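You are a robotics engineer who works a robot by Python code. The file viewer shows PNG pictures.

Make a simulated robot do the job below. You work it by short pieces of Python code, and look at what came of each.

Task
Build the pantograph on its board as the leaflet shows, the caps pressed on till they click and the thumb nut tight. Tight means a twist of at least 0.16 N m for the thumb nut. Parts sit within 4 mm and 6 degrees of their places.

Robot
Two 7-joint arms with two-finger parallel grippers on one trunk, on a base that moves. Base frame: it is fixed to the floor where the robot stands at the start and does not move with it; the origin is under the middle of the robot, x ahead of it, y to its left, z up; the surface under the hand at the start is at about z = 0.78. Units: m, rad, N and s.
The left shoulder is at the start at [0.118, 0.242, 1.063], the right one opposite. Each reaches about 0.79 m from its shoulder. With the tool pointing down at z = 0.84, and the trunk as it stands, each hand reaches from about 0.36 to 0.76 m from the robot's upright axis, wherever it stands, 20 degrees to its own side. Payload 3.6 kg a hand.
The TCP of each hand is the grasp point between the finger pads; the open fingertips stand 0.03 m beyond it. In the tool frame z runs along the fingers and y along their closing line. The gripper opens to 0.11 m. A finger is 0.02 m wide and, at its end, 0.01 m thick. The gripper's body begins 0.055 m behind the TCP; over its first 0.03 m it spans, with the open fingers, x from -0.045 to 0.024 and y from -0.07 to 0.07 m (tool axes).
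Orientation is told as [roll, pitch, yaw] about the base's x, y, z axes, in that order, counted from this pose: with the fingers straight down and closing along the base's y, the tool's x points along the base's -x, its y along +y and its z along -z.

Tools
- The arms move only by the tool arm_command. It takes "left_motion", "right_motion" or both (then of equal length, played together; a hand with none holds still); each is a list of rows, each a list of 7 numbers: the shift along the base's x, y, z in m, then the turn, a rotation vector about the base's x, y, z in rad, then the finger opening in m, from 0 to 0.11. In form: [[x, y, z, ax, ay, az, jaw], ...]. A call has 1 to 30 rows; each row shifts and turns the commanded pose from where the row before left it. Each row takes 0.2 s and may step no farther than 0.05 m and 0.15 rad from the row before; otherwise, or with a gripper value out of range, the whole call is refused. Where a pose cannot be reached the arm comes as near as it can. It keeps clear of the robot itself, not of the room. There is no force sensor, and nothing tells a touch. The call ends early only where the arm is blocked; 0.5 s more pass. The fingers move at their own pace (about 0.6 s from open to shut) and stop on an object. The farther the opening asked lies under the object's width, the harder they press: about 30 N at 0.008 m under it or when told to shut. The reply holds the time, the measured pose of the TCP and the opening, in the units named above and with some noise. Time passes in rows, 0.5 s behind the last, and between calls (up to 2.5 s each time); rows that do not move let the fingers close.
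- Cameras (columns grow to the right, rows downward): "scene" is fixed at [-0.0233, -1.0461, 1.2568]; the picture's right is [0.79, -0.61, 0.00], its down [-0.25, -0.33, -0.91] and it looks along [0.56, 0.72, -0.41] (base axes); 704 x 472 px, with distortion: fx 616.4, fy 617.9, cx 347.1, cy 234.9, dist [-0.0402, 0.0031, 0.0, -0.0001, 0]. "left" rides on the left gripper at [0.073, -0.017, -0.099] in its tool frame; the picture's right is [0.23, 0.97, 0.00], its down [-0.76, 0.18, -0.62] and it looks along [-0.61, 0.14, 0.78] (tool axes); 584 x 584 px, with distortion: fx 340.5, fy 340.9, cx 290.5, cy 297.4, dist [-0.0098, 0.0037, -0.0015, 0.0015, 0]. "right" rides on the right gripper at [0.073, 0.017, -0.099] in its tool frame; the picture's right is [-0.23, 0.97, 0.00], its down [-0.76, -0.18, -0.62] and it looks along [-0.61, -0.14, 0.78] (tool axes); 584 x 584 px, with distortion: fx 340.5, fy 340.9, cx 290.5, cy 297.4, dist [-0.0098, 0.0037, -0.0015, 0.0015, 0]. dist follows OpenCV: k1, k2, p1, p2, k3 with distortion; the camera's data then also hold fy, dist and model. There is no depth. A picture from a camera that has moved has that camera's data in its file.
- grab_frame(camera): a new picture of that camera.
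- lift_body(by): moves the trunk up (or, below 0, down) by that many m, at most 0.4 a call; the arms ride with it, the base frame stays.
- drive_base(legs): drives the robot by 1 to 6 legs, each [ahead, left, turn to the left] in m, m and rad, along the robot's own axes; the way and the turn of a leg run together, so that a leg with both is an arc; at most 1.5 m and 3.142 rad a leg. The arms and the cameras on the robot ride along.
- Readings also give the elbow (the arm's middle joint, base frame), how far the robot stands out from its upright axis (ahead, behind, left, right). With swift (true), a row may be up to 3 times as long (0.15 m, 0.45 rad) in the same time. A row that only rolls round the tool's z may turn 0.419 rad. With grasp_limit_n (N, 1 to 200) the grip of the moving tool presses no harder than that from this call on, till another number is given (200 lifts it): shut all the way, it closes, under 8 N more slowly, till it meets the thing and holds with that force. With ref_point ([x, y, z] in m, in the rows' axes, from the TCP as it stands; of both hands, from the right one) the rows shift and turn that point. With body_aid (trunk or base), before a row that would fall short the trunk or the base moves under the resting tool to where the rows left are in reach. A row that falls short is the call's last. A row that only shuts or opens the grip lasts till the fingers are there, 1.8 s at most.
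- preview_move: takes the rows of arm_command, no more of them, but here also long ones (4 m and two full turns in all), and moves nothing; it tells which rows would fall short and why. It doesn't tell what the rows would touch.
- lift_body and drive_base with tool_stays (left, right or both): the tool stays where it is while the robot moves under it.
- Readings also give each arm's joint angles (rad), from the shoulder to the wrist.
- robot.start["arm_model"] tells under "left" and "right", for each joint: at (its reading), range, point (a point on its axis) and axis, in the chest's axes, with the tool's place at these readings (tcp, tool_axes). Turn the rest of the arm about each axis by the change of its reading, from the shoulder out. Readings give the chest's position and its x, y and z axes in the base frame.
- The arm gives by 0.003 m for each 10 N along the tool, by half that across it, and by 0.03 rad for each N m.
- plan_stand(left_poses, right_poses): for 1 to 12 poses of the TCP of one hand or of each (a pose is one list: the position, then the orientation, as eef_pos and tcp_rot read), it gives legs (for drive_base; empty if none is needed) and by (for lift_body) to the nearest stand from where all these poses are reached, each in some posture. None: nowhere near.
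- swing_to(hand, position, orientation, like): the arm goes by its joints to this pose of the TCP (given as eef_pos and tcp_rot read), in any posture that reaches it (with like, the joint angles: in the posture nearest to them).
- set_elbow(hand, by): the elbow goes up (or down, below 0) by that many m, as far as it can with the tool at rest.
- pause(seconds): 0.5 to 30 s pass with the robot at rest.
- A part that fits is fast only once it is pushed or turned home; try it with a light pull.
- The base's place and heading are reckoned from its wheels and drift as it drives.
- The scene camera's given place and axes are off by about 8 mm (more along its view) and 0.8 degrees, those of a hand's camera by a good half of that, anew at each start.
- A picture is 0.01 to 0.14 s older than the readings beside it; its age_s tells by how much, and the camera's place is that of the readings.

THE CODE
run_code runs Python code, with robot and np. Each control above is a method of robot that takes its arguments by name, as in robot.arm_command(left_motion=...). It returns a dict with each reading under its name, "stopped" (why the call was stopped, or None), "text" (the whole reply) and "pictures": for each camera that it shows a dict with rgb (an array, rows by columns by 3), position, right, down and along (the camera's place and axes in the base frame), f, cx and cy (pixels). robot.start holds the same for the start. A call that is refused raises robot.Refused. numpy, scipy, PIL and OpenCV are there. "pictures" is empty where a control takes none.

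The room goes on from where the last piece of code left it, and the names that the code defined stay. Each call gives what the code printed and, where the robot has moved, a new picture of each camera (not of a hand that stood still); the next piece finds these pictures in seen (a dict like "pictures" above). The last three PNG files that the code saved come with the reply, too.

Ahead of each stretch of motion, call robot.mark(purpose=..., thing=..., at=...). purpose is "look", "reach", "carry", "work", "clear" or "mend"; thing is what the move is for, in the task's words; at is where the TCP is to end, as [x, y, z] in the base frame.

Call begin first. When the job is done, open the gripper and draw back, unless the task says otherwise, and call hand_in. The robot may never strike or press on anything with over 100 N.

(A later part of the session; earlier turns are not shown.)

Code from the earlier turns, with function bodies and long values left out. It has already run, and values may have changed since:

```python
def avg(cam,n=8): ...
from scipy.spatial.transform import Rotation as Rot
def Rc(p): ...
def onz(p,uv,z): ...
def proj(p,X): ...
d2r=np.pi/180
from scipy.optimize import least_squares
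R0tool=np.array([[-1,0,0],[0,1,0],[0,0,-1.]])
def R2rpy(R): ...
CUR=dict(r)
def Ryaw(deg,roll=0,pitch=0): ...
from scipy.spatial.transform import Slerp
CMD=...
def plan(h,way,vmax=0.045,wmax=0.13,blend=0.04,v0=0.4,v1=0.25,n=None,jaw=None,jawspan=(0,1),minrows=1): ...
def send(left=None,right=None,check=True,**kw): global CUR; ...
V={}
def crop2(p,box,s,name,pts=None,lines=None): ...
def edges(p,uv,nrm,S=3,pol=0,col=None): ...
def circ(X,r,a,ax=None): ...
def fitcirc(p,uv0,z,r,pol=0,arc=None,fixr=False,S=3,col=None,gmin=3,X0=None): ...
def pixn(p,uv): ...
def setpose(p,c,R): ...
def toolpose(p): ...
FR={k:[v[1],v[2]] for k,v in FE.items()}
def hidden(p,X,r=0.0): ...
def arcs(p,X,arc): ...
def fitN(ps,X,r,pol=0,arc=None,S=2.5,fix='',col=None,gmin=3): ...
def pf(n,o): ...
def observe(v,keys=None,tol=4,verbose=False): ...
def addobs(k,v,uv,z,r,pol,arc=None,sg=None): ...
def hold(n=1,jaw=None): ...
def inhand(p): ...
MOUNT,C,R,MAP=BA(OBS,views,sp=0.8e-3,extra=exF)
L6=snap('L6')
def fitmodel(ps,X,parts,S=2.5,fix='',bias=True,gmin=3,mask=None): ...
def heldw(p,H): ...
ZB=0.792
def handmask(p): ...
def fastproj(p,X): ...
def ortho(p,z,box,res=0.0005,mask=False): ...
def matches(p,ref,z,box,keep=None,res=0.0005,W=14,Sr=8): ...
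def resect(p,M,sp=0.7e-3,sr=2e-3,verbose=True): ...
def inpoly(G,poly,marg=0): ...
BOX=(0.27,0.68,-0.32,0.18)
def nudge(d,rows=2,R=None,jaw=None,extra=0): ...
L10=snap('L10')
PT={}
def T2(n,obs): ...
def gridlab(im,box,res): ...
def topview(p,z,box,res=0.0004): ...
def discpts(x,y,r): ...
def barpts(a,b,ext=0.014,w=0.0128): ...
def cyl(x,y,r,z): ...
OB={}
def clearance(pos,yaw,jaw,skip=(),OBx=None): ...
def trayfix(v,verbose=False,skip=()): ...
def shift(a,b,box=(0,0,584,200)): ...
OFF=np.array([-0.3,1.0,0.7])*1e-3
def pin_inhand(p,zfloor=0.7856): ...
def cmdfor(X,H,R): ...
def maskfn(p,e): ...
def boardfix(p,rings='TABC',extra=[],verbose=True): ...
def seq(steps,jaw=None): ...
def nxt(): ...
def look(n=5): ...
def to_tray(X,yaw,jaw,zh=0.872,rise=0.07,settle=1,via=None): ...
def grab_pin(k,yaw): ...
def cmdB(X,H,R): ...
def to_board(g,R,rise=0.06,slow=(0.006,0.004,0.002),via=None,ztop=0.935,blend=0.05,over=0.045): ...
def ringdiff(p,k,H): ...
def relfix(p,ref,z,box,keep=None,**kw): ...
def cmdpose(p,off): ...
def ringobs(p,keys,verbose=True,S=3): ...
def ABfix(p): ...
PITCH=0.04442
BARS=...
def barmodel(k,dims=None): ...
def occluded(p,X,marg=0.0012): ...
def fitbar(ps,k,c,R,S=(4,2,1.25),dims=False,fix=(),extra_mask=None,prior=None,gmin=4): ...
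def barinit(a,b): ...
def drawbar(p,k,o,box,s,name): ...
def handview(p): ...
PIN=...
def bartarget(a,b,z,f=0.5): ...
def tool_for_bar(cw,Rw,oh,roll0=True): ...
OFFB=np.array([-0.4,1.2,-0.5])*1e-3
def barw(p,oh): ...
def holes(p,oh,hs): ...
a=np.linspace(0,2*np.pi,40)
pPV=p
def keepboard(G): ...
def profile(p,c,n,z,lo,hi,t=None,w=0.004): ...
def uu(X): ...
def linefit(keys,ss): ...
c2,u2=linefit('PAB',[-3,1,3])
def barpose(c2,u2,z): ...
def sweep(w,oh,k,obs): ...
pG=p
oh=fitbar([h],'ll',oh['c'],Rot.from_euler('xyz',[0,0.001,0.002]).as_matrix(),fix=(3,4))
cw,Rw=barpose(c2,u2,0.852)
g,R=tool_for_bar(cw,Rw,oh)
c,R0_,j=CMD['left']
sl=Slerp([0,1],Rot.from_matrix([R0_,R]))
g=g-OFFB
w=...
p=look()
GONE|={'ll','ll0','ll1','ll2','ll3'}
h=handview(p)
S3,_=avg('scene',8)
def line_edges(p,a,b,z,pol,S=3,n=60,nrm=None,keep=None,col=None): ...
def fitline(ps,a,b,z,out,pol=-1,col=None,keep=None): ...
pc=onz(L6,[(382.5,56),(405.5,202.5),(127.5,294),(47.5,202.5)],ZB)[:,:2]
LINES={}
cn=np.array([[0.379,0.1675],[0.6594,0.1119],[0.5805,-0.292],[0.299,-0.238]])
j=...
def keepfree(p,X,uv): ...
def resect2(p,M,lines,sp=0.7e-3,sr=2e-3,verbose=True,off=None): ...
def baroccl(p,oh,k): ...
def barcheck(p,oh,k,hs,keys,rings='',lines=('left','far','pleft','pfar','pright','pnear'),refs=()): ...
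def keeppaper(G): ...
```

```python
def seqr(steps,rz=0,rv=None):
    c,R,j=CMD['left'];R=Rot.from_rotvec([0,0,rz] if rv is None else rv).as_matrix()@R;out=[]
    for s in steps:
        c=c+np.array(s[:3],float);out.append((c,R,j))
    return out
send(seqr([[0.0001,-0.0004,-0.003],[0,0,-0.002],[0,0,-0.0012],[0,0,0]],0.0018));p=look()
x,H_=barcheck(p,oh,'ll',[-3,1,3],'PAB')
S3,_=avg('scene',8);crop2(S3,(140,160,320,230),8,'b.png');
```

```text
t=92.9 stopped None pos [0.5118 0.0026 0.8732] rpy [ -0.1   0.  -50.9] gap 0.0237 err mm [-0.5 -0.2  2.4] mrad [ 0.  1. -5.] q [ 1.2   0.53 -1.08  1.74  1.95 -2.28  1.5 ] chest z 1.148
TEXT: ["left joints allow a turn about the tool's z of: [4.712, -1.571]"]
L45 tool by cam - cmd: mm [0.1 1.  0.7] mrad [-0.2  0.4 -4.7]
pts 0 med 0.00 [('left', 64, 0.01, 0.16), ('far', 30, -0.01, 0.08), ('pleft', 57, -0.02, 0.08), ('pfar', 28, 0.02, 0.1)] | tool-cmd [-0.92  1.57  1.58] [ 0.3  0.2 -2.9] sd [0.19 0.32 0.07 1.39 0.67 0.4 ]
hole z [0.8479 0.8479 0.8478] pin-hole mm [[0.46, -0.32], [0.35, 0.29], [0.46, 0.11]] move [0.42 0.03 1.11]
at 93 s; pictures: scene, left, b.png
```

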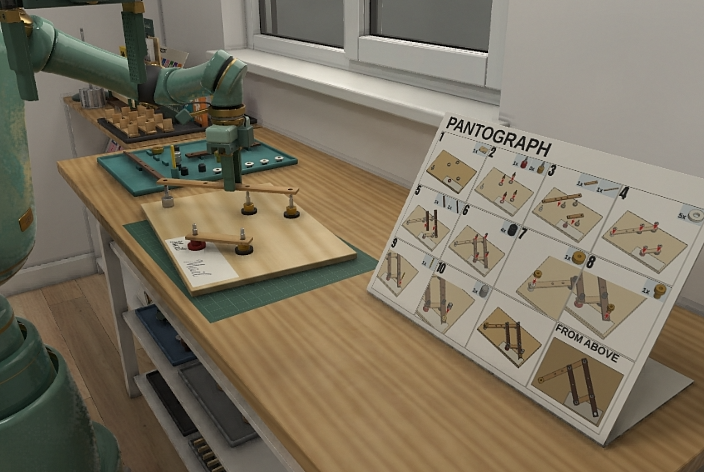

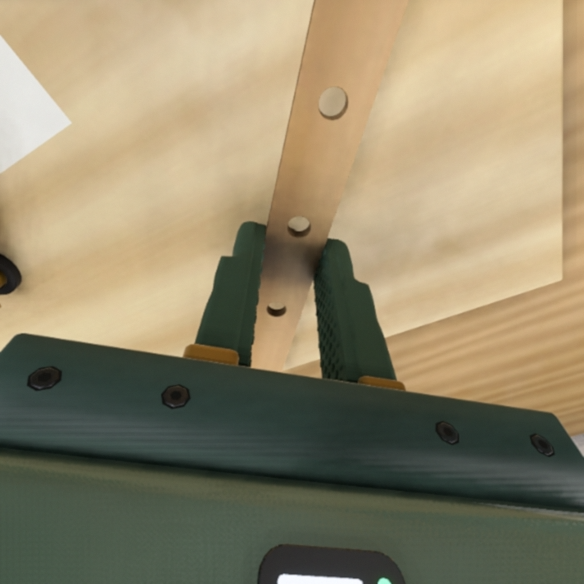

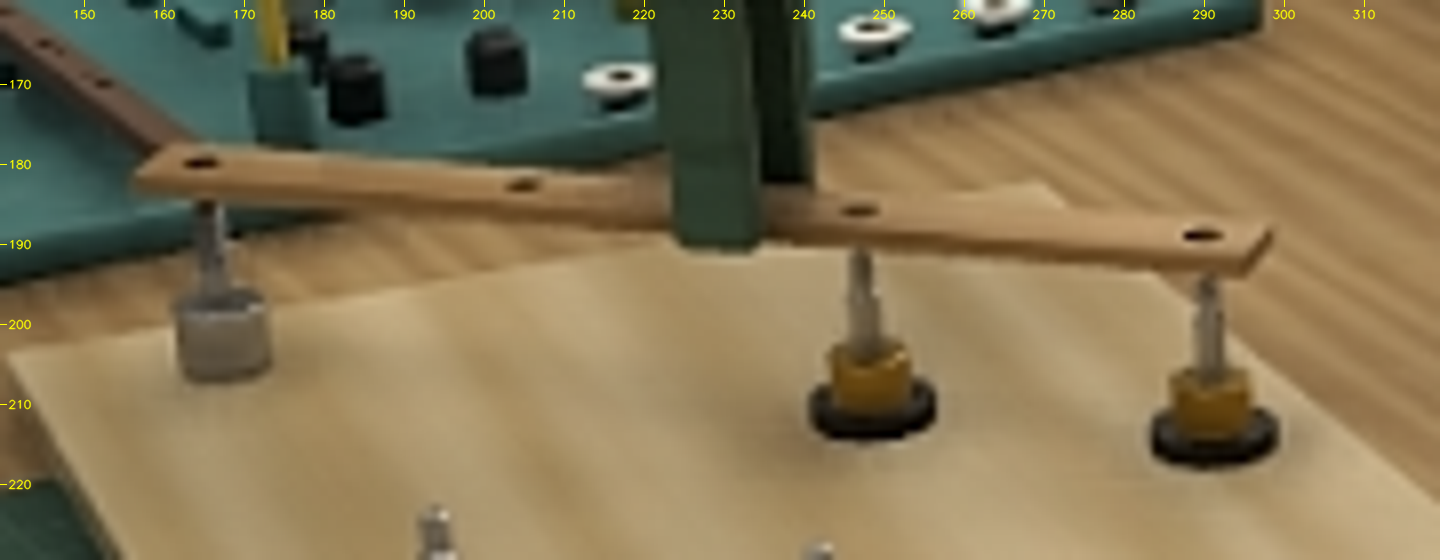

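```python
send(seqr([[0.0004,-0.0001,-0.002],[0,0,-0.003],[0,0,-0.004],[0,0,-0.004],[0,0,-0.002],[0,0,0]],0.001));p=look()
x,H_=barcheck(p,oh,'ll',[-3,1,3],'PAB')
for hh,uv in((-1,(333,102.5)),(0,(299,226))):
    o=fitcirc(handview(p),uv,oh['c'][2],.0046,0,arc=(100,260),fixr=True);print(hh,np.round(o['X']*1e3,2),end=' ')
S3,_=avg('scene',8);crop2(S3,(140,160,320,230),8,'b.png');crop2(p,(240,270,320,340),10,'a.png',lines=[proj(p,circ([*PIN['A'],.835],.002,a))]);
```

```text
t=94.2 stopped None pos [0.5115 0.0029 0.858 ] rpy [  0.   -0.1 -50.5] gap 0.0237 err mm [-1.2  0.2  2.2] mrad [-0.  0.  2.] q [ 1.16  0.53 -1.07  1.73  1.89 -2.25  1.47] chest z 1.148
TEXT: ["left joints allow a turn about the tool's z of: [4.712, -1.571]"]
L46 tool by cam - cmd: mm [-1.1  2.9  0.8] mrad [0.9 2.2 0.9]
pts 0 med 0.00 [('far', 30, -0.0, 0.09), ('pleft', 40, -0.0, 0.04), ('pfar', 18, -0.01, 0.06)] | tool-cmd [-1.12  1.32  1.66] [-0.7  1.9  0.7] sd [0.39 0.37 0.36 1.6  1.67 1.42]
hole z [0.8331 0.8329 0.8329] pin-hole mm [[0.83, 0.48], [0.09, 0.58], [-0.12, 0.13]] move [ 0.27  0.4  -3.46]
-1 [-58.76   0.22 -24.53] 0 [-14.46   0.09 -24.53]
at 94 s; pictures: scene, left, b.png, a.png
```

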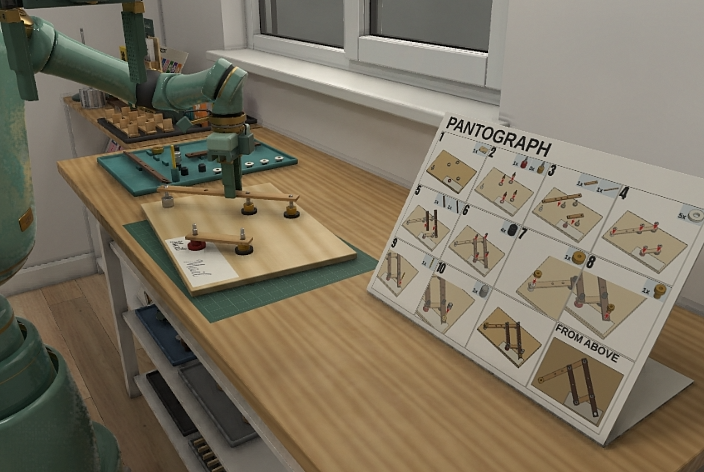

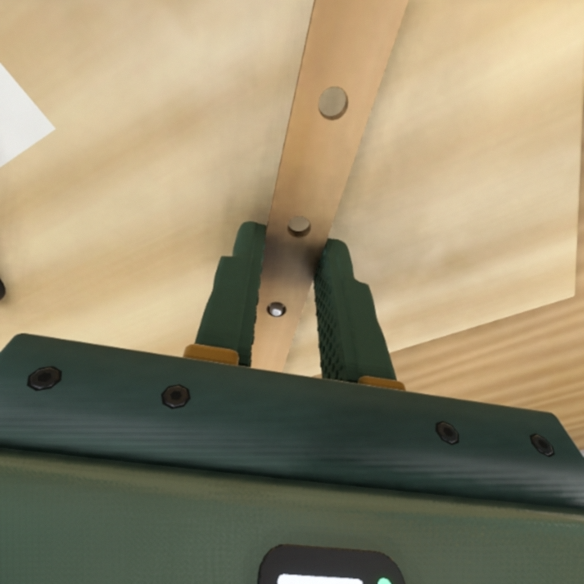

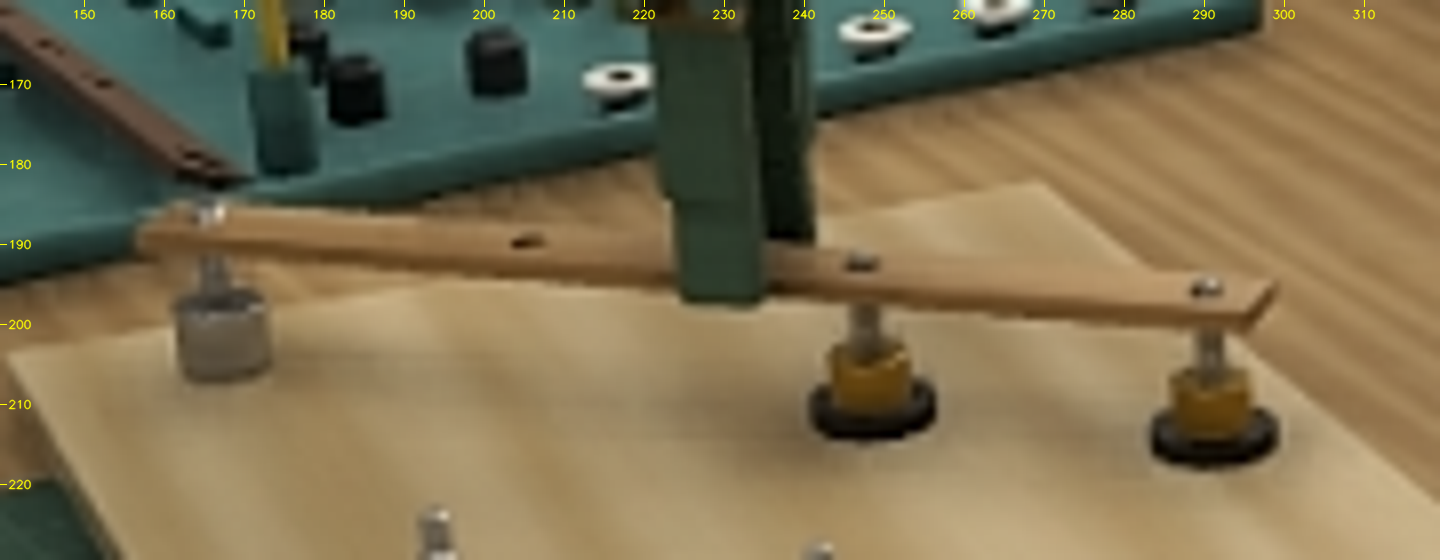

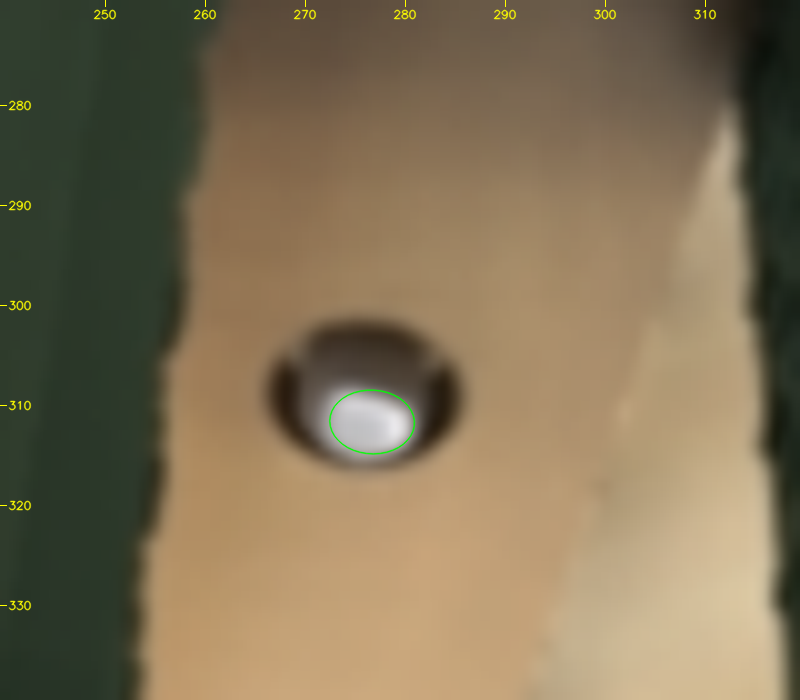

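```python
send(seqr([[0.0001,0.0002,-0.001],[0,0,-0.003],[0,0,-0.004],[0,0,-0.005],[0,0,-0.0038],[0,0,0]],-0.002));p=look()
x,H_=barcheck(p,oh,'ll',[-3,1,3],'PAB')
for hh,uv in((-1,(333,102.5)),(0,(299,226))):
    o=fitcirc(handview(p),uv,oh['c'][2],.0046,0,arc=(100,260),fixr=True);print(hh,np.round(o['X']*1e3,2),end=' ')
S3,_=avg('scene',8);crop2(S3,(140,160,320,230),8,'b.png');crop2(p,(240,280,320,370),8,'a.png',lines=[proj(p,circ([*PIN['A'],.835],.002,a))]);
```

```text
t=95.5 stopped None pos [0.5124 0.0031 0.8407] rpy [  0.   -0.1 -50.5] gap 0.0237 err mm [-0.4  0.2  1.7] mrad [-1. -1.  4.] q [ 1.12  0.52 -1.06  1.71  1.83 -2.22  1.43] chest z 1.148
TEXT: ["left joints allow a turn about the tool's z of: [4.538, -1.571]"]
L47 tool by cam - cmd: mm [-0.2  1.3  1.9] mrad [0.1 0.7 3. ]
pts 0 med 0.00 [('far', 28, 0.0, 0.07), ('pleft', 19, 0.0, 0.04), ('pfar', 7, 0.01, 0.05)] | tool-cmd [-1.07  0.94  1.46] [-1.   0.7  2.8] sd [0.38 0.36 0.36 1.57 1.7  1.66]
hole z [0.8159 0.816  0.816 ] pin-hole mm [[0.66, 0.68], [-0.09, 0.77], [-0.3, 0.32]] move [ 0.09  0.59 -3.55]
-1 [-58.77   0.22 -24.53] 0 [-14.47   0.14 -24.53]
at 96 s; pictures: scene, left, b.png, a.png
```

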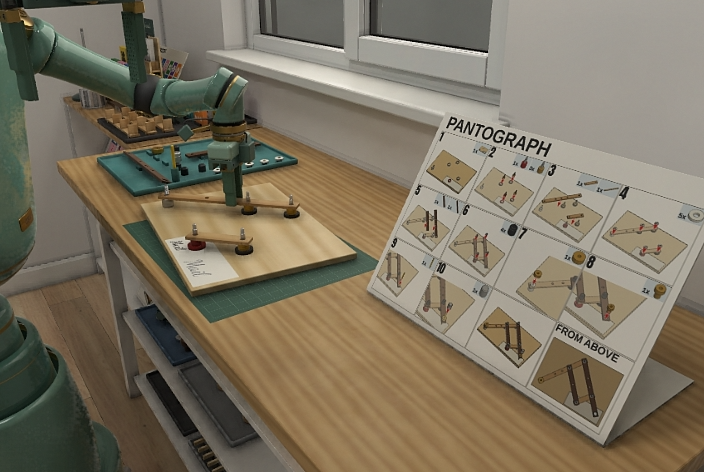

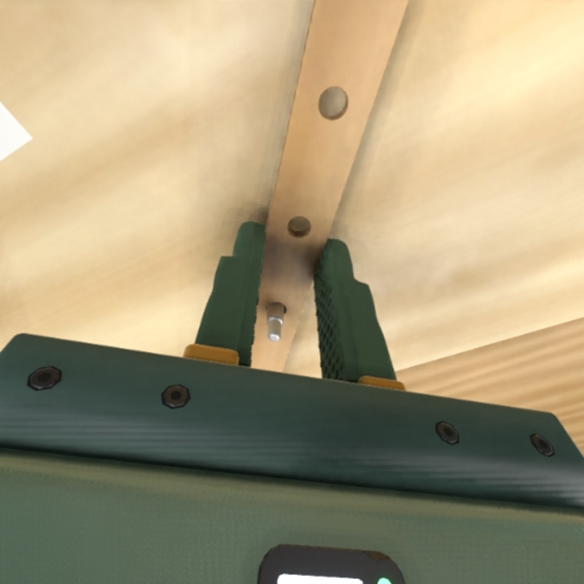

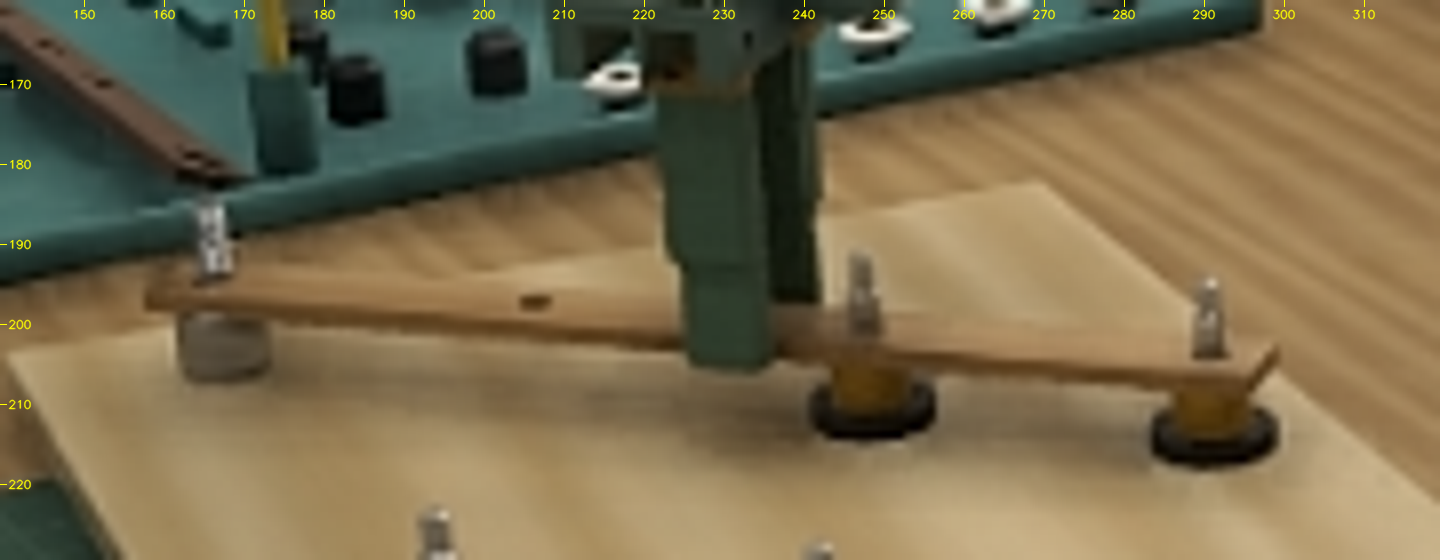

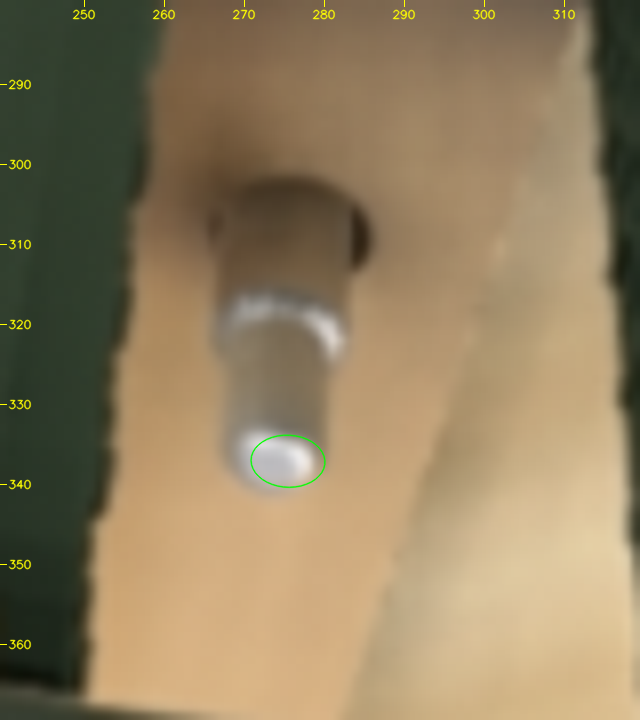

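```python
robot.mark(purpose='clear',thing='long light bar',at=[0.512,0.003,0.9])
send(seq([[0,0,-0.0004]])+[(CMD['left'][0]+[0,0,-0.0004],CMD['left'][1],0.034)]*2);p=look();pLL=p
sh=np.array([0.003,0,0])
robot.mark(purpose='reach',thing='washer',at=[*(MAP['w1']+sh)[:2],0.8215])
c,R,j=CMD['left'];g=np.r_[(MAP['w1']+sh)[:2],0.85]-OFF;R1_=Ryaw(-94)
w=plan('left',[(c+[0,0,0.06],R),(g+[-0.015,-0.04,0.05],Ryaw(-88)),(g,R1_)],blend=0.05,jaw=0.031,jawspan=(0.3,0.7));w+=[w[-1]]
send(w);p=look();cmdpose(p,OFF)
for k in('w1','w2','w3','cap2','cap1'):
    o=fitcirc(p,proj(p,MAP[k]+sh),MAP[k][2],FR[k][0],-1,S=4)
    if o: print(k,np.round((o['X']-MAP[k])*1e3,2),'r %.2f rms %.2f'%(o['r']*1e3,o['rms']),o['n'])
crop2(p,(200,150,480,330),5,'a.png');
```

```text
t=96.4 stopped None pos [0.5113 0.0037 0.8412] rpy [  0.1  -0.2 -50.6] gap 0.0338 err mm [-1.5  0.8  2.6] mrad [-2. -3.  2.] q [ 1.12  0.52 -1.06  1.71  1.83 -2.21  1.42] chest z 1.148
TEXT: ["left joints allow a turn about the tool's z of: [4.538, -1.571]"]
L48 tool by cam - cmd: mm [-0.6  0.9  1.6] mrad [-0.7 -2.1 -0.8]
t=99.0 stopped None pos [0.6054 0.2572 0.8511] rpy [ -0.1  -0.3 -93.8] gap 0.0318 err mm [-1.8  1.1  1.8] mrad [-6.  1.  4.] q [ 0.63  1.07 -0.44  1.8   1.88 -2.13  0.04] chest z 1.1476
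TEXT: ["left joints allow a turn about the tool's z of: [3.316, -2.967]"]
L49 tool by cam - cmd: mm [-1.1  1.6  0.8] mrad [-3.8  3.5  5. ]
w1 [ 2.02 -0.07  0.  ] r 11.03 rms 0.11 48
w2 [ 1.93 -0.08  0.  ] r 11.03 rms 0.12 45
w3 [ 2.09 -0.24  0.  ] r 11.11 rms 0.08 48
cap2 [ 2.22 -0.21  0.  ] r 5.49 rms 0.09 48
cap1 [ 1.98 -0.5   0.  ] r 5.49 rms 0.06 48
at 99 s; pictures: scene, left, a.png
```

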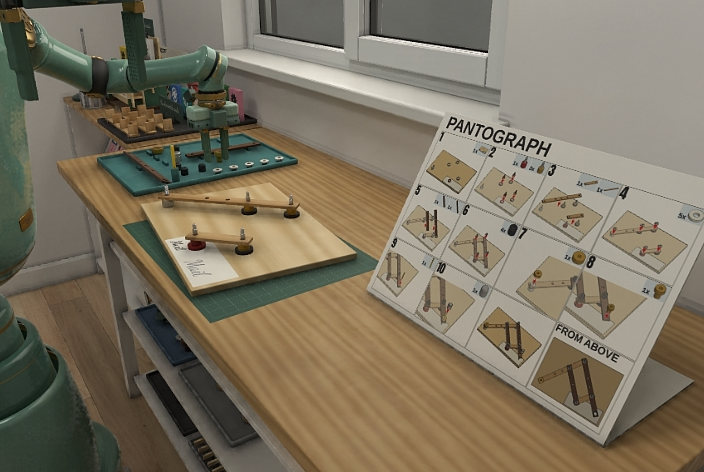

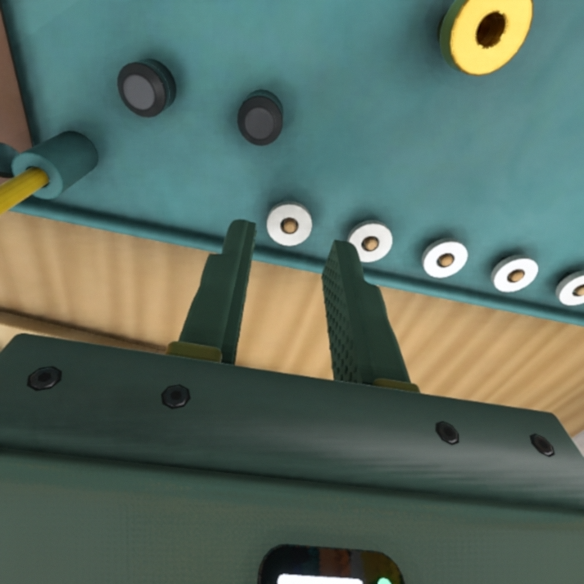

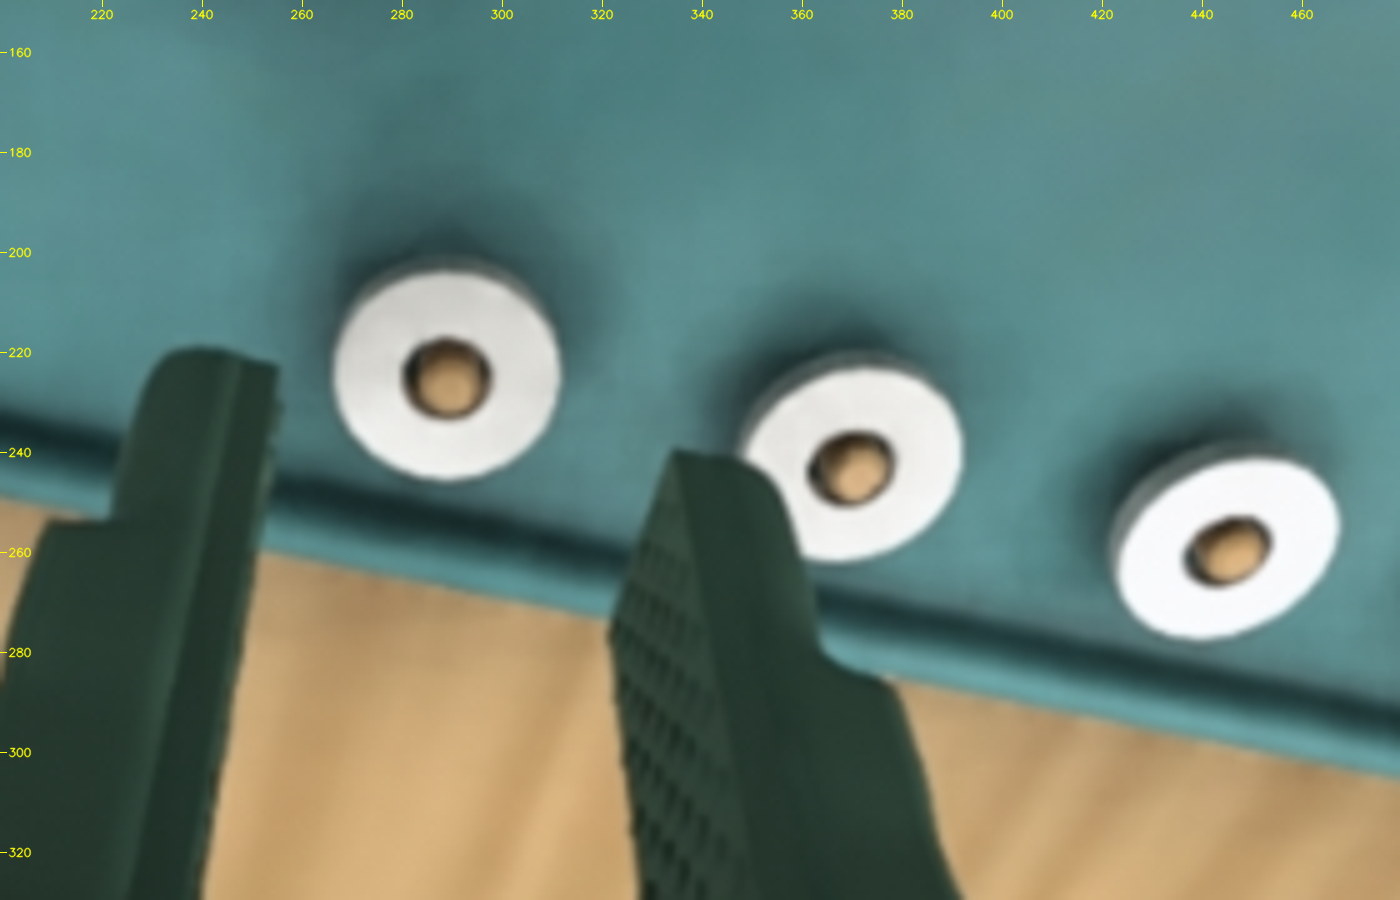

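```python
dT=np.array([0.0022,-0.0002,0])
for k in MAP: MAP[k]=MAP[k]+dT
for k in PT: PT[k]=PT[k]+dT
for k in OB: OB[k]=OB[k]+dT
GONE|={'ld0','ld1','ld2','ld3'}
for k in range(1,6): FR['w%d'%k]=[.01105,-1]
def washer_inhand(p,z0=-0.0258,x0=0.):
    h=handview(p);o=fitN([h],[x0,0,z0],.011,-1,[(-55,55),(135,225)],fix='z',S=4);pf('washer outer',o)
    o2=fitN([h],o['X'],.0044,1,None,fix='z',S=1.5);pf('washer hole',o2);return o,o2
def grab_washer(k,p):
    o=fitcirc(p,proj(p,MAP[k]),MAP[k][2],.011,-1,S=4);print(k,np.round((o['X']-MAP[k])*1e3,2),'r %.2f rms %.2f'%(o['r']*1e3,o['rms']))
    assert np.linalg.norm(o['X']-MAP[k])<0.003 and o['rms']<0.3 and abs(o['r']-.011)<0.0005,'not as mapped'
    t,Rt=toolpose(p);off=0.5*(t-p['cmd'][0])+0.5*OFF;g=np.r_[o['X'][:2],0.8225]-off;R=CMD['left'][1]
    send(plan('left',[(g,R)],vmax=0.015)+[(g,R,0.017)]);p=look();GONE.add(k);trayfix(p['name'])
    assert 0.019<CUR['left_finger_gap']<0.023
    o,o2=washer_inhand(p,0.7966-toolpose(p)[0][2]);return p,o,o2
p,o,o2=grab_washer('w1',p)
crop2(p,(230,200,350,320),8,'a.png');
```

```text
w1 [-0.18  0.13  0.  ] r 11.03 rms 0.11
t=101.0 stopped None pos [0.6074 0.2568 0.8227] rpy [ -0.1  -0.2 -94.2] gap 0.0211 err mm [1.1 0.8 0.9] mrad [-4.  2. -3.] q [ 0.57  1.02 -0.41  1.76  1.79 -2.08 -0.02] chest z 1.1474
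TEXT: ["left joints allow a turn about the tool's z of: [3.142, -2.967]"]
L50 tool by cam - cmd: mm [1.2 0.2 1.3] mrad [-5.5  3.3 -3.6]
['w3', 'w4', 'cap2']
resect n 3 med px 0.11 moved [-1.4  0.8 -0.7  1.3  1.9  0.4] | tool-cmd [-0.3   1.2   0.41] [-4.2  5.2 -3.2]
washer outer [ -0.06   0.21 -25.6 ] r 11.02 rms 0.18 50
washer hole [ -0.02   0.25 -25.6 ] r 4.48 rms 0.12 60
at 101 s; pictures: scene, left, a.png
```

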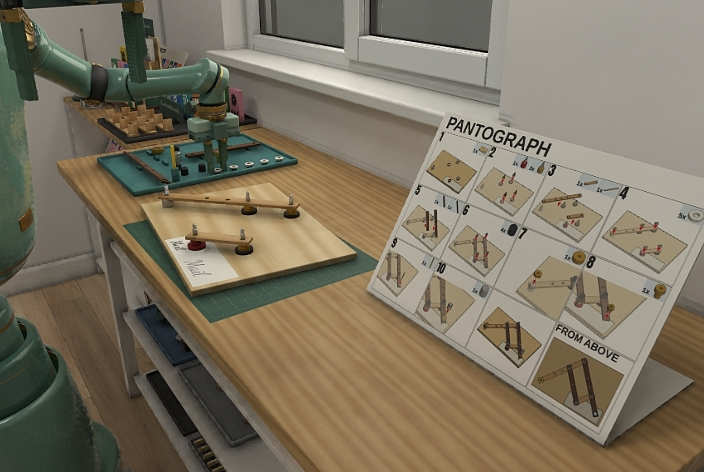

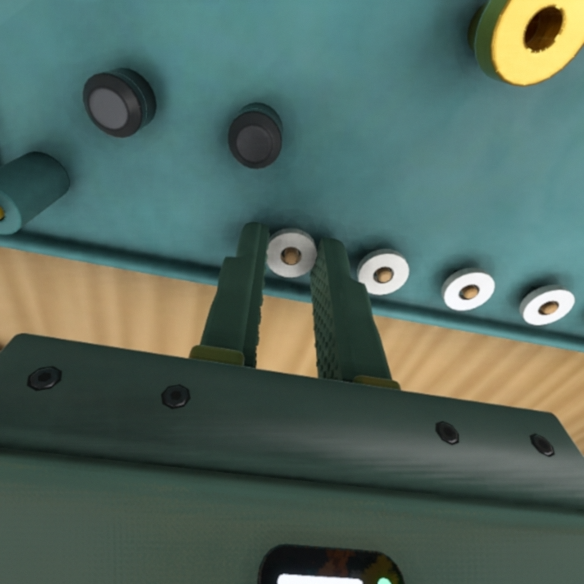

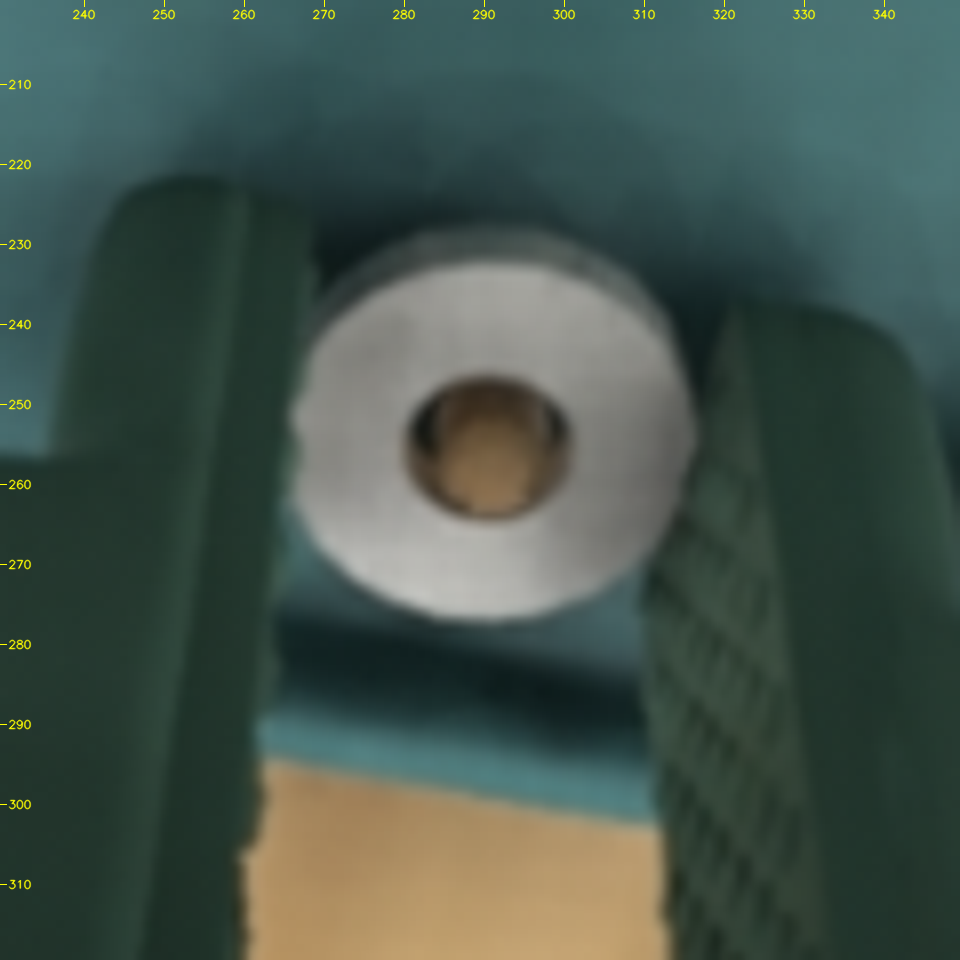

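```python
LINES['near']=fitline([pPV,L6,V['L33']],cn[3]*0.97+cn[0]*0.03,cn[3]*0.03+cn[0]*0.97,ZB,[-1,0])
OFFB=np.array([-0.6,1.4,0.8])*1e-3
HW=o['X'].copy()
def carry_low(g,R,rise=0.055,over=0.035,via=None,slow=(0.006,0.004,0.002)):
    c,R0_,j=CMD['left'];sl=Slerp([0,1],Rot.from_matrix([R0_,R]));g1=g+[0,0,sum(slow)]
    way=[(c+[0,0,rise],R0_)]+([(np.array(via),sl(0.5).as_matrix())] if via is not None else [])+[(g1+[0,0,over],R),(g1,R)]
    w=plan('left',way,blend=0.04,v1=0.15,v0=0.25)
    for s in slow: w.append((w[-1][0]-[0,0,s],R,j))
    return w+[w[-1]]
R=Ryaw(-80);robot.mark(purpose='carry',thing='washer',at=[*PIN['P'],0.846])
w=carry_low(cmdB([*PIN['P'],0.848],HW,R),R,rise=0.08,over=0.02);print(len(w));send(w);p=look()
resect2(p,[],['left','near']);o,o2=washer_inhand(p,HW[2])
print('diff',(np.r_[PIN['P'],.84]-heldw(p,o2['X']))*1e3)
crop2(p,(220,170,360,320),7,'a.png',lines=[proj(p,circ([*PIN['P'],z],r_,a)) for z,r_ in((.8155,.0045),(.839,.003),(.792,.012))]);
```

```text
line [ 300.24 -225.61] [375.16 155.62] dir 78.88 rms mm 0.13 145
13
t=103.7 stopped None pos [0.4182 0.1165 0.8752] rpy [  0.2   0.  -80. ] gap 0.0211 err mm [-0.7 -0.5  2.4] mrad [ 1. -3.  0.] q [ 0.99  0.86 -1.03  2.34  2.02 -2.32  1.28] chest z 1.1475
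TEXT: ["left joints allow a turn about the tool's z of: [4.538, -1.745]"]
L51 tool by cam - cmd: mm [-1.5  0.2  1.2] mrad [ 2.4 -4.3  0.3]
pts 0 med 0.00 [('left', 118, -0.01, 0.21), ('near', 59, -0.0, 0.11)] | tool-cmd [-0.87  0.79  0.97] [ 1.9 -4.1  0.2] sd [0.33 0.35 0.7  1.85 1.7  0.41]
washer outer [ -0.21   0.89 -25.6 ] r 11.06 rms 0.45 31
washer hole [ -0.07   0.2  -25.6 ] r 4.56 rms 0.08 36
diff [ 0.185   0.5572 -8.1697]
at 104 s; pictures: scene, left, a.png
```

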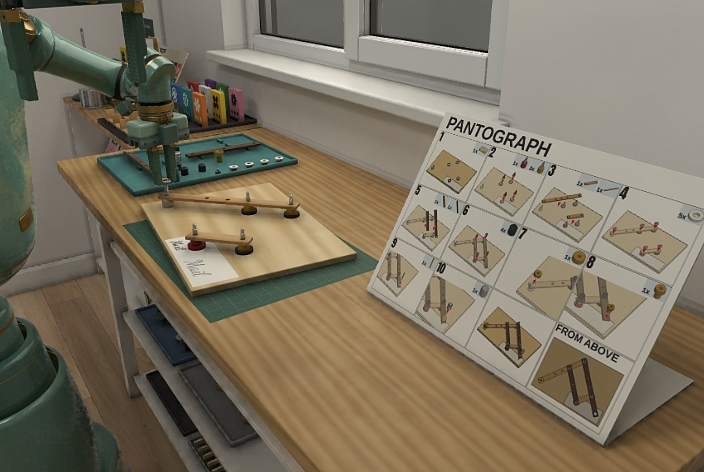

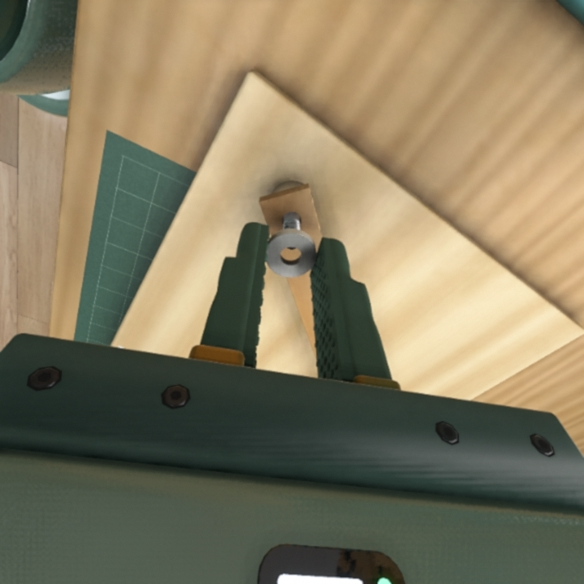

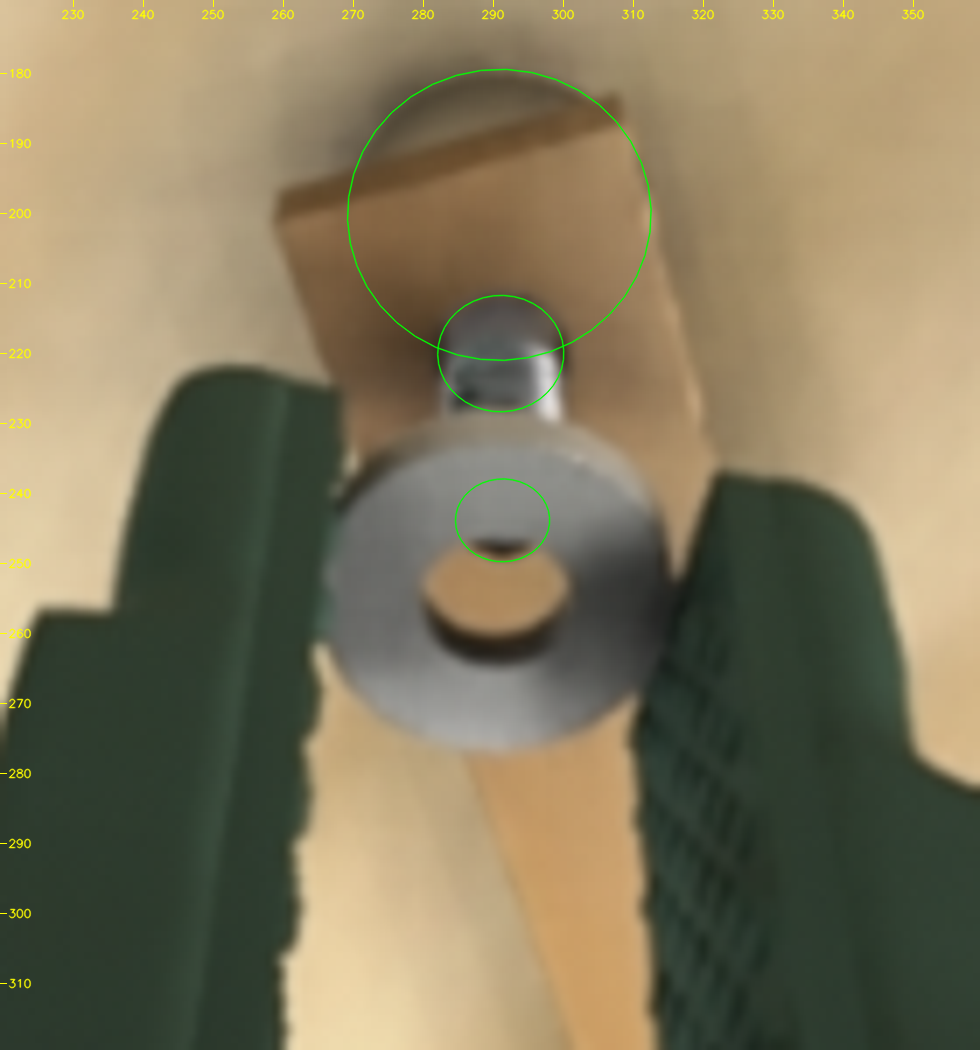

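```python
def thread(d,dz,entry=0.005):
    rest=dz-entry-0.006;n=max(1,int(np.ceil(rest/0.006)))
    return seq([[d[0],d[1],-entry*0.6],[0,0,-entry*0.4-0.001],[0,0,-0.003]]+[[0,0,-rest/n]]*n+[[0,0,-0.002],[0,0,0]])
d=np.r_[PIN['P'],.8207]-heldw(p,HW);p0=p
send(thread(d,-d[2]));p=look();resect2(p,[],['left','near']);o,o2=washer_inhand(p,HW[2])
print('diff',(np.r_[PIN['P'],.8195]-heldw(p,HW))*1e3)
crop2(p,(220,170,360,320),7,'a.png',lines=[proj(p,circ([*PIN['P'],z],r_,a)) for z,r_ in((.839,.003),(.792,.012))]);
```

```text
t=105.3 stopped None pos [0.4173 0.117  0.8479] rpy [  0.3  -0.1 -80. ] gap 0.0211 err mm [-1.8 -0.6  2.6] mrad [-1. -5.  0.] q [ 0.87  0.84 -0.98  2.31  1.89 -2.3   1.2 ] chest z 1.1497
TEXT: ["left joints allow a turn about the tool's z of: [4.363, -1.92]"]
L52 tool by cam - cmd: mm [-0.6 -0.1  1.7] mrad [ 1.4 -5.6 -1. ]
pts 0 med 0.00 [('left', 103, -0.01, 0.35), ('near', 49, -0.01, 0.14)] | tool-cmd [-0.97  0.68  1.1 ] [ 0.8 -4.6  0.2] sd [0.31 0.31 0.7  1.91 1.85 0.45]
washer outer [ -1.2   -0.27 -25.6 ] r 11.70 rms 0.30 33
washer hole [ -0.43  -0.2  -25.6 ] r 4.02 rms 0.36 39
diff [ 0.0894  0.1285 -1.3275]
at 105 s; pictures: scene, left, a.png
```

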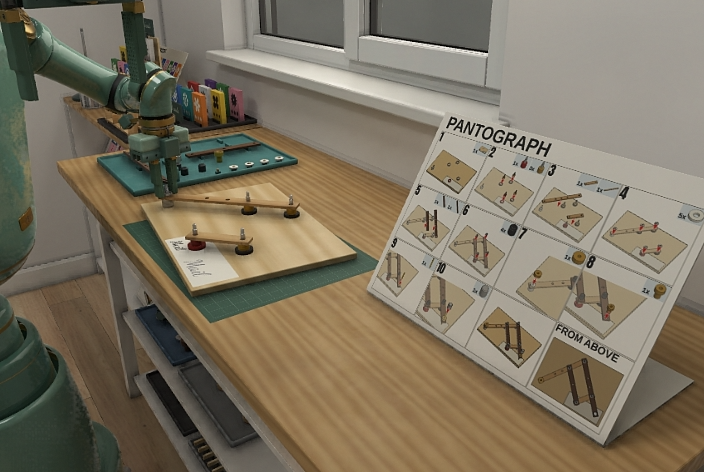

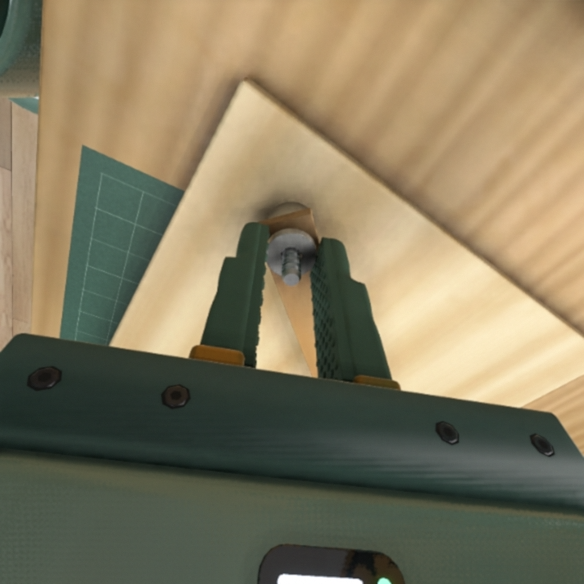

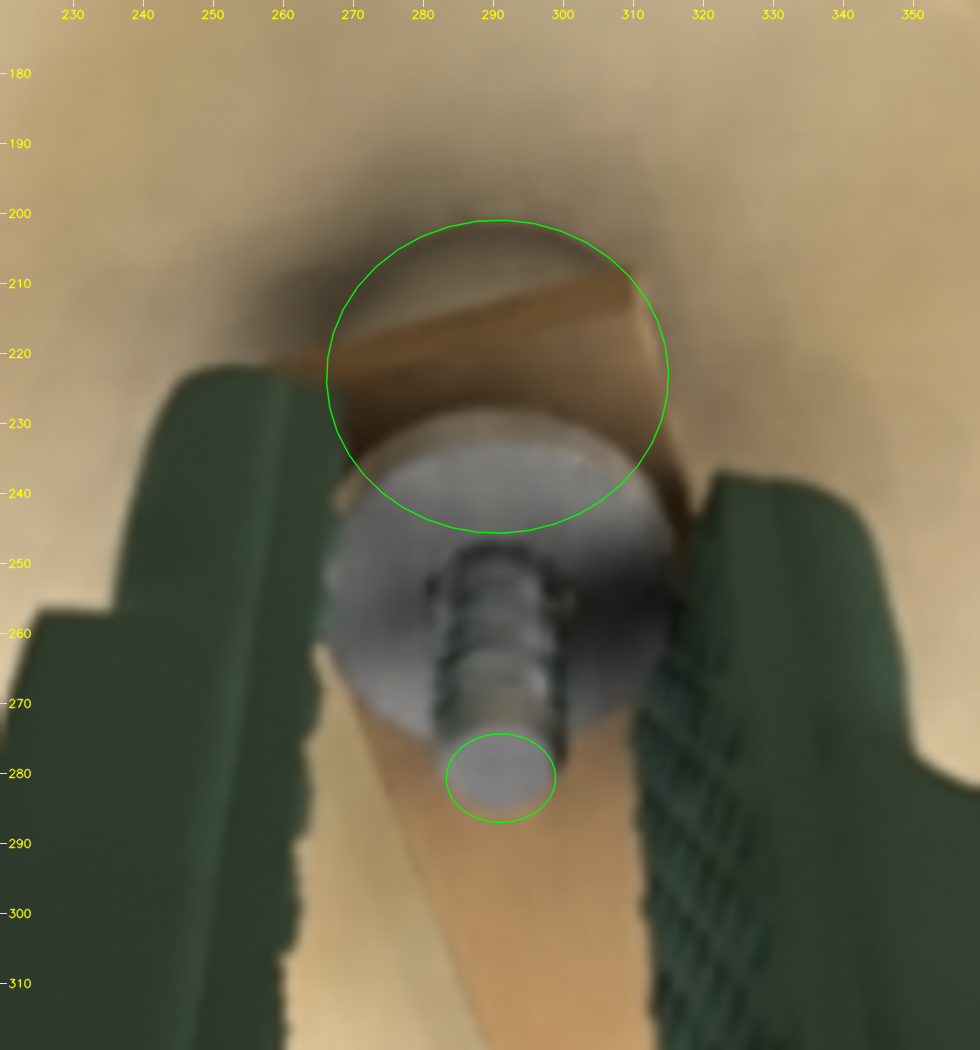

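```python
PLACED=[(PIN['T'],PIN['C'],.8125),(PIN['P'],PIN['B'],.8125)]
def placedocc(p):
    def occ(X,uv):
        out=np.zeros(len(X),bool);C=p['position']
        for a_,b_,z in PLACED:
            Q=(C+(X-C)*((z-C[2])/(X[:,2]-C[2]))[:,None])[:,:2];u=(b_-a_)/np.linalg.norm(b_-a_);s=(Q-a_)@u;d=(Q-a_)@[-u[1],u[0]]
            out|=(s>-0.02)&(s<np.linalg.norm(b_-a_)+0.02)&(np.abs(d)<0.019)
        return out
    p['occ']=occ
ALLL=('left','far','near','pleft','pfar','pright','pnear')
def fixboard(p,rings='',paper=True):
    placedocc(p)
    if 'prior' not in p: cmdpose(p,OFFB);p['prior']=(np.array(p['position']),Rc(p))
    M=ringobs(p,rings,False)
    if paper:
        for ref in (L6,L10): M+=[m for m in matches(p,ref,ZB,BOX,keeppaper) if not p['occ'](np.array([m[0]]),None)[0]]
    resect2(p,M,ALLL)
def release(thing,jaw,dz=0):
    robot.mark(purpose='clear',thing=thing,at=list(CMD['left'][0]+[0,0,0.06]))
    c,R,j=CMD['left'];send([(c+[0,0,dz],R,jaw)]*(1 if dz==0 else 2));return look()
def fetch_washer(k):
    robot.mark(purpose='reach',thing='washer',at=[*MAP[k][:2],0.8225])
    c,R,j=CMD['left'];g=np.r_[MAP[k][:2],0.85]-OFF;R1_=Ryaw(-94)
    w=plan('left',[(c+[0,0,0.06],R),(g+[-0.005,-0.01,0.04],R1_),(g,R1_)],blend=0.04,jaw=0.031);w+=[w[-1]]
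    send(w);p=look();trayfix(p['name']);return grab_washer(k,p)
def over_pin(key,yaw,HW,ztop,thing):
    R=Ryaw(yaw);robot.mark(purpose='carry',thing=thing,at=[*PIN[key],0.846])
    send(carry_low(cmdB([*PIN[key],ztop],HW,R),R,rise=0.075,over=0.025));p=look();return p
def drawpin(p,key,name='a.png',zb=.8155):
    return crop2(p,(220,170,360,320),7,name,lines=[proj(p,circ([*PIN[key],z],r_,a)) for z,r_ in((zb,.0045),(.835,.002),(.792,.016))])
pr=release('washer',0.031);drawpin(pr,'P','b.png')
p,o,o2=fetch_washer('w2');HW=o['X'].copy()
p=over_pin('A',-70,HW,0.843,'washer');fixboard(p,'AB');washer_inhand(p,HW[2]);print('diff',(np.r_[PIN['A'],.835]-heldw(p,HW))*1e3);drawpin(p,'A');
```

```text
t=105.9 stopped None pos [0.4171 0.1178 0.848 ] rpy [  0.2   0.  -80.1] gap 0.0312 err mm [-2.   0.2  2.7] mrad [ 1. -3. -2.] q [ 0.87  0.84 -0.98  2.31  1.9  -2.3   1.2 ] chest z 1.1497
TEXT: ["left joints allow a turn about the tool's z of: [4.363, -1.92]"]
L53 tool by cam - cmd: mm [-1.   0.4  1.6] mrad [ 2.4 -4.1 -1.4]
t=108.4 stopped None pos [0.6469 0.2547 0.8517] rpy [ -0.1  -0.1 -94. ] gap 0.0312 err mm [-1.7  1.7  2.4] mrad [-1.  1.  1.] q [ 0.73  0.94 -0.41  1.61  1.85 -2.25 -0.03] chest z 1.1471
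TEXT: ["left joints allow a turn about the tool's z of: [3.142, -3.142]"]
L54 tool by cam - cmd: mm [-1.7  1.6  1.4] mrad [0.5 0.  2.3]
['w2', 'w4', 'w5', 'cap1', 'cap2']
resect n 5 med px 0.38 moved [ 0.9 -0.6 -0.  -0.3  3.   0.3] | tool-cmd [-1.02  0.98  1.3 ] [0.2 3.  2.5]
w2 [-0.24  0.15  0.  ] r 11.04 rms 0.10
t=110.8 stopped None pos [0.6487 0.2551 0.8219] rpy [ -0.2  -0.1 -94.1] gap 0.0214 err mm [-0.   1.9  0.4] mrad [-1.  3. -1.] q [ 0.68  0.9  -0.4   1.57  1.75 -2.17 -0.1 ] chest z 1.1471
TEXT: ["left joints allow a turn about the tool's z of: [2.967, -3.142]"]
L55 tool by cam - cmd: mm [-1.4  1.4  0.6] mrad [1.  4.3 1.9]
['w4', 'w5', 'cap2']
resect n 3 med px 0.16 moved [0.1 0.1 0.2 0.1 1.  0.6] | tool-cmd [-1.35  1.48  0.71] [1.2 5.3 2.5]
washer outer [  0.82   0.29 -25.61] r 11.11 rms 0.21 50
washer hole [  0.82   0.31 -25.61] r 4.51 rms 0.08 51
t=113.9 stopped None pos [ 0.5298 -0.0168  0.8699] rpy [  0.1  -0.1 -70.2] gap 0.0214 err mm [-1.   2.4  2.1] mrad [-1. -3. -4.] q [ 1.18  0.44 -1.01  1.61  1.9  -2.33  1.1 ] chest z 1.1472
TEXT: ["left joints allow a turn about the tool's z of: [4.363, -2.094]"]
L56 tool by cam - cmd: mm [1.3 1.9 0.9] mrad [-0.9 -2.8 -6.4]
pts 0 med 0.00 [('far', 35, 0.01, 0.07), ('pleft', 34, -0.0, 0.04), ('pfar', 44, -0.01, 0.1)] | tool-cmd [-0.78  1.93  0.92] [-2.  -2.1 -5.9] sd [0.42 0.3  0.24 1.37 1.65 0.97]
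washer outer [ -0.84  -0.5  -25.61] r 11.41 rms 0.36 34
washer hole [ -0.83  -0.34 -25.61] r 5.14 rms 0.28 20
diff [ 0.1267 -0.4749 -8.124 ]
at 114 s; pictures: scene, left, b.png, a.png
```

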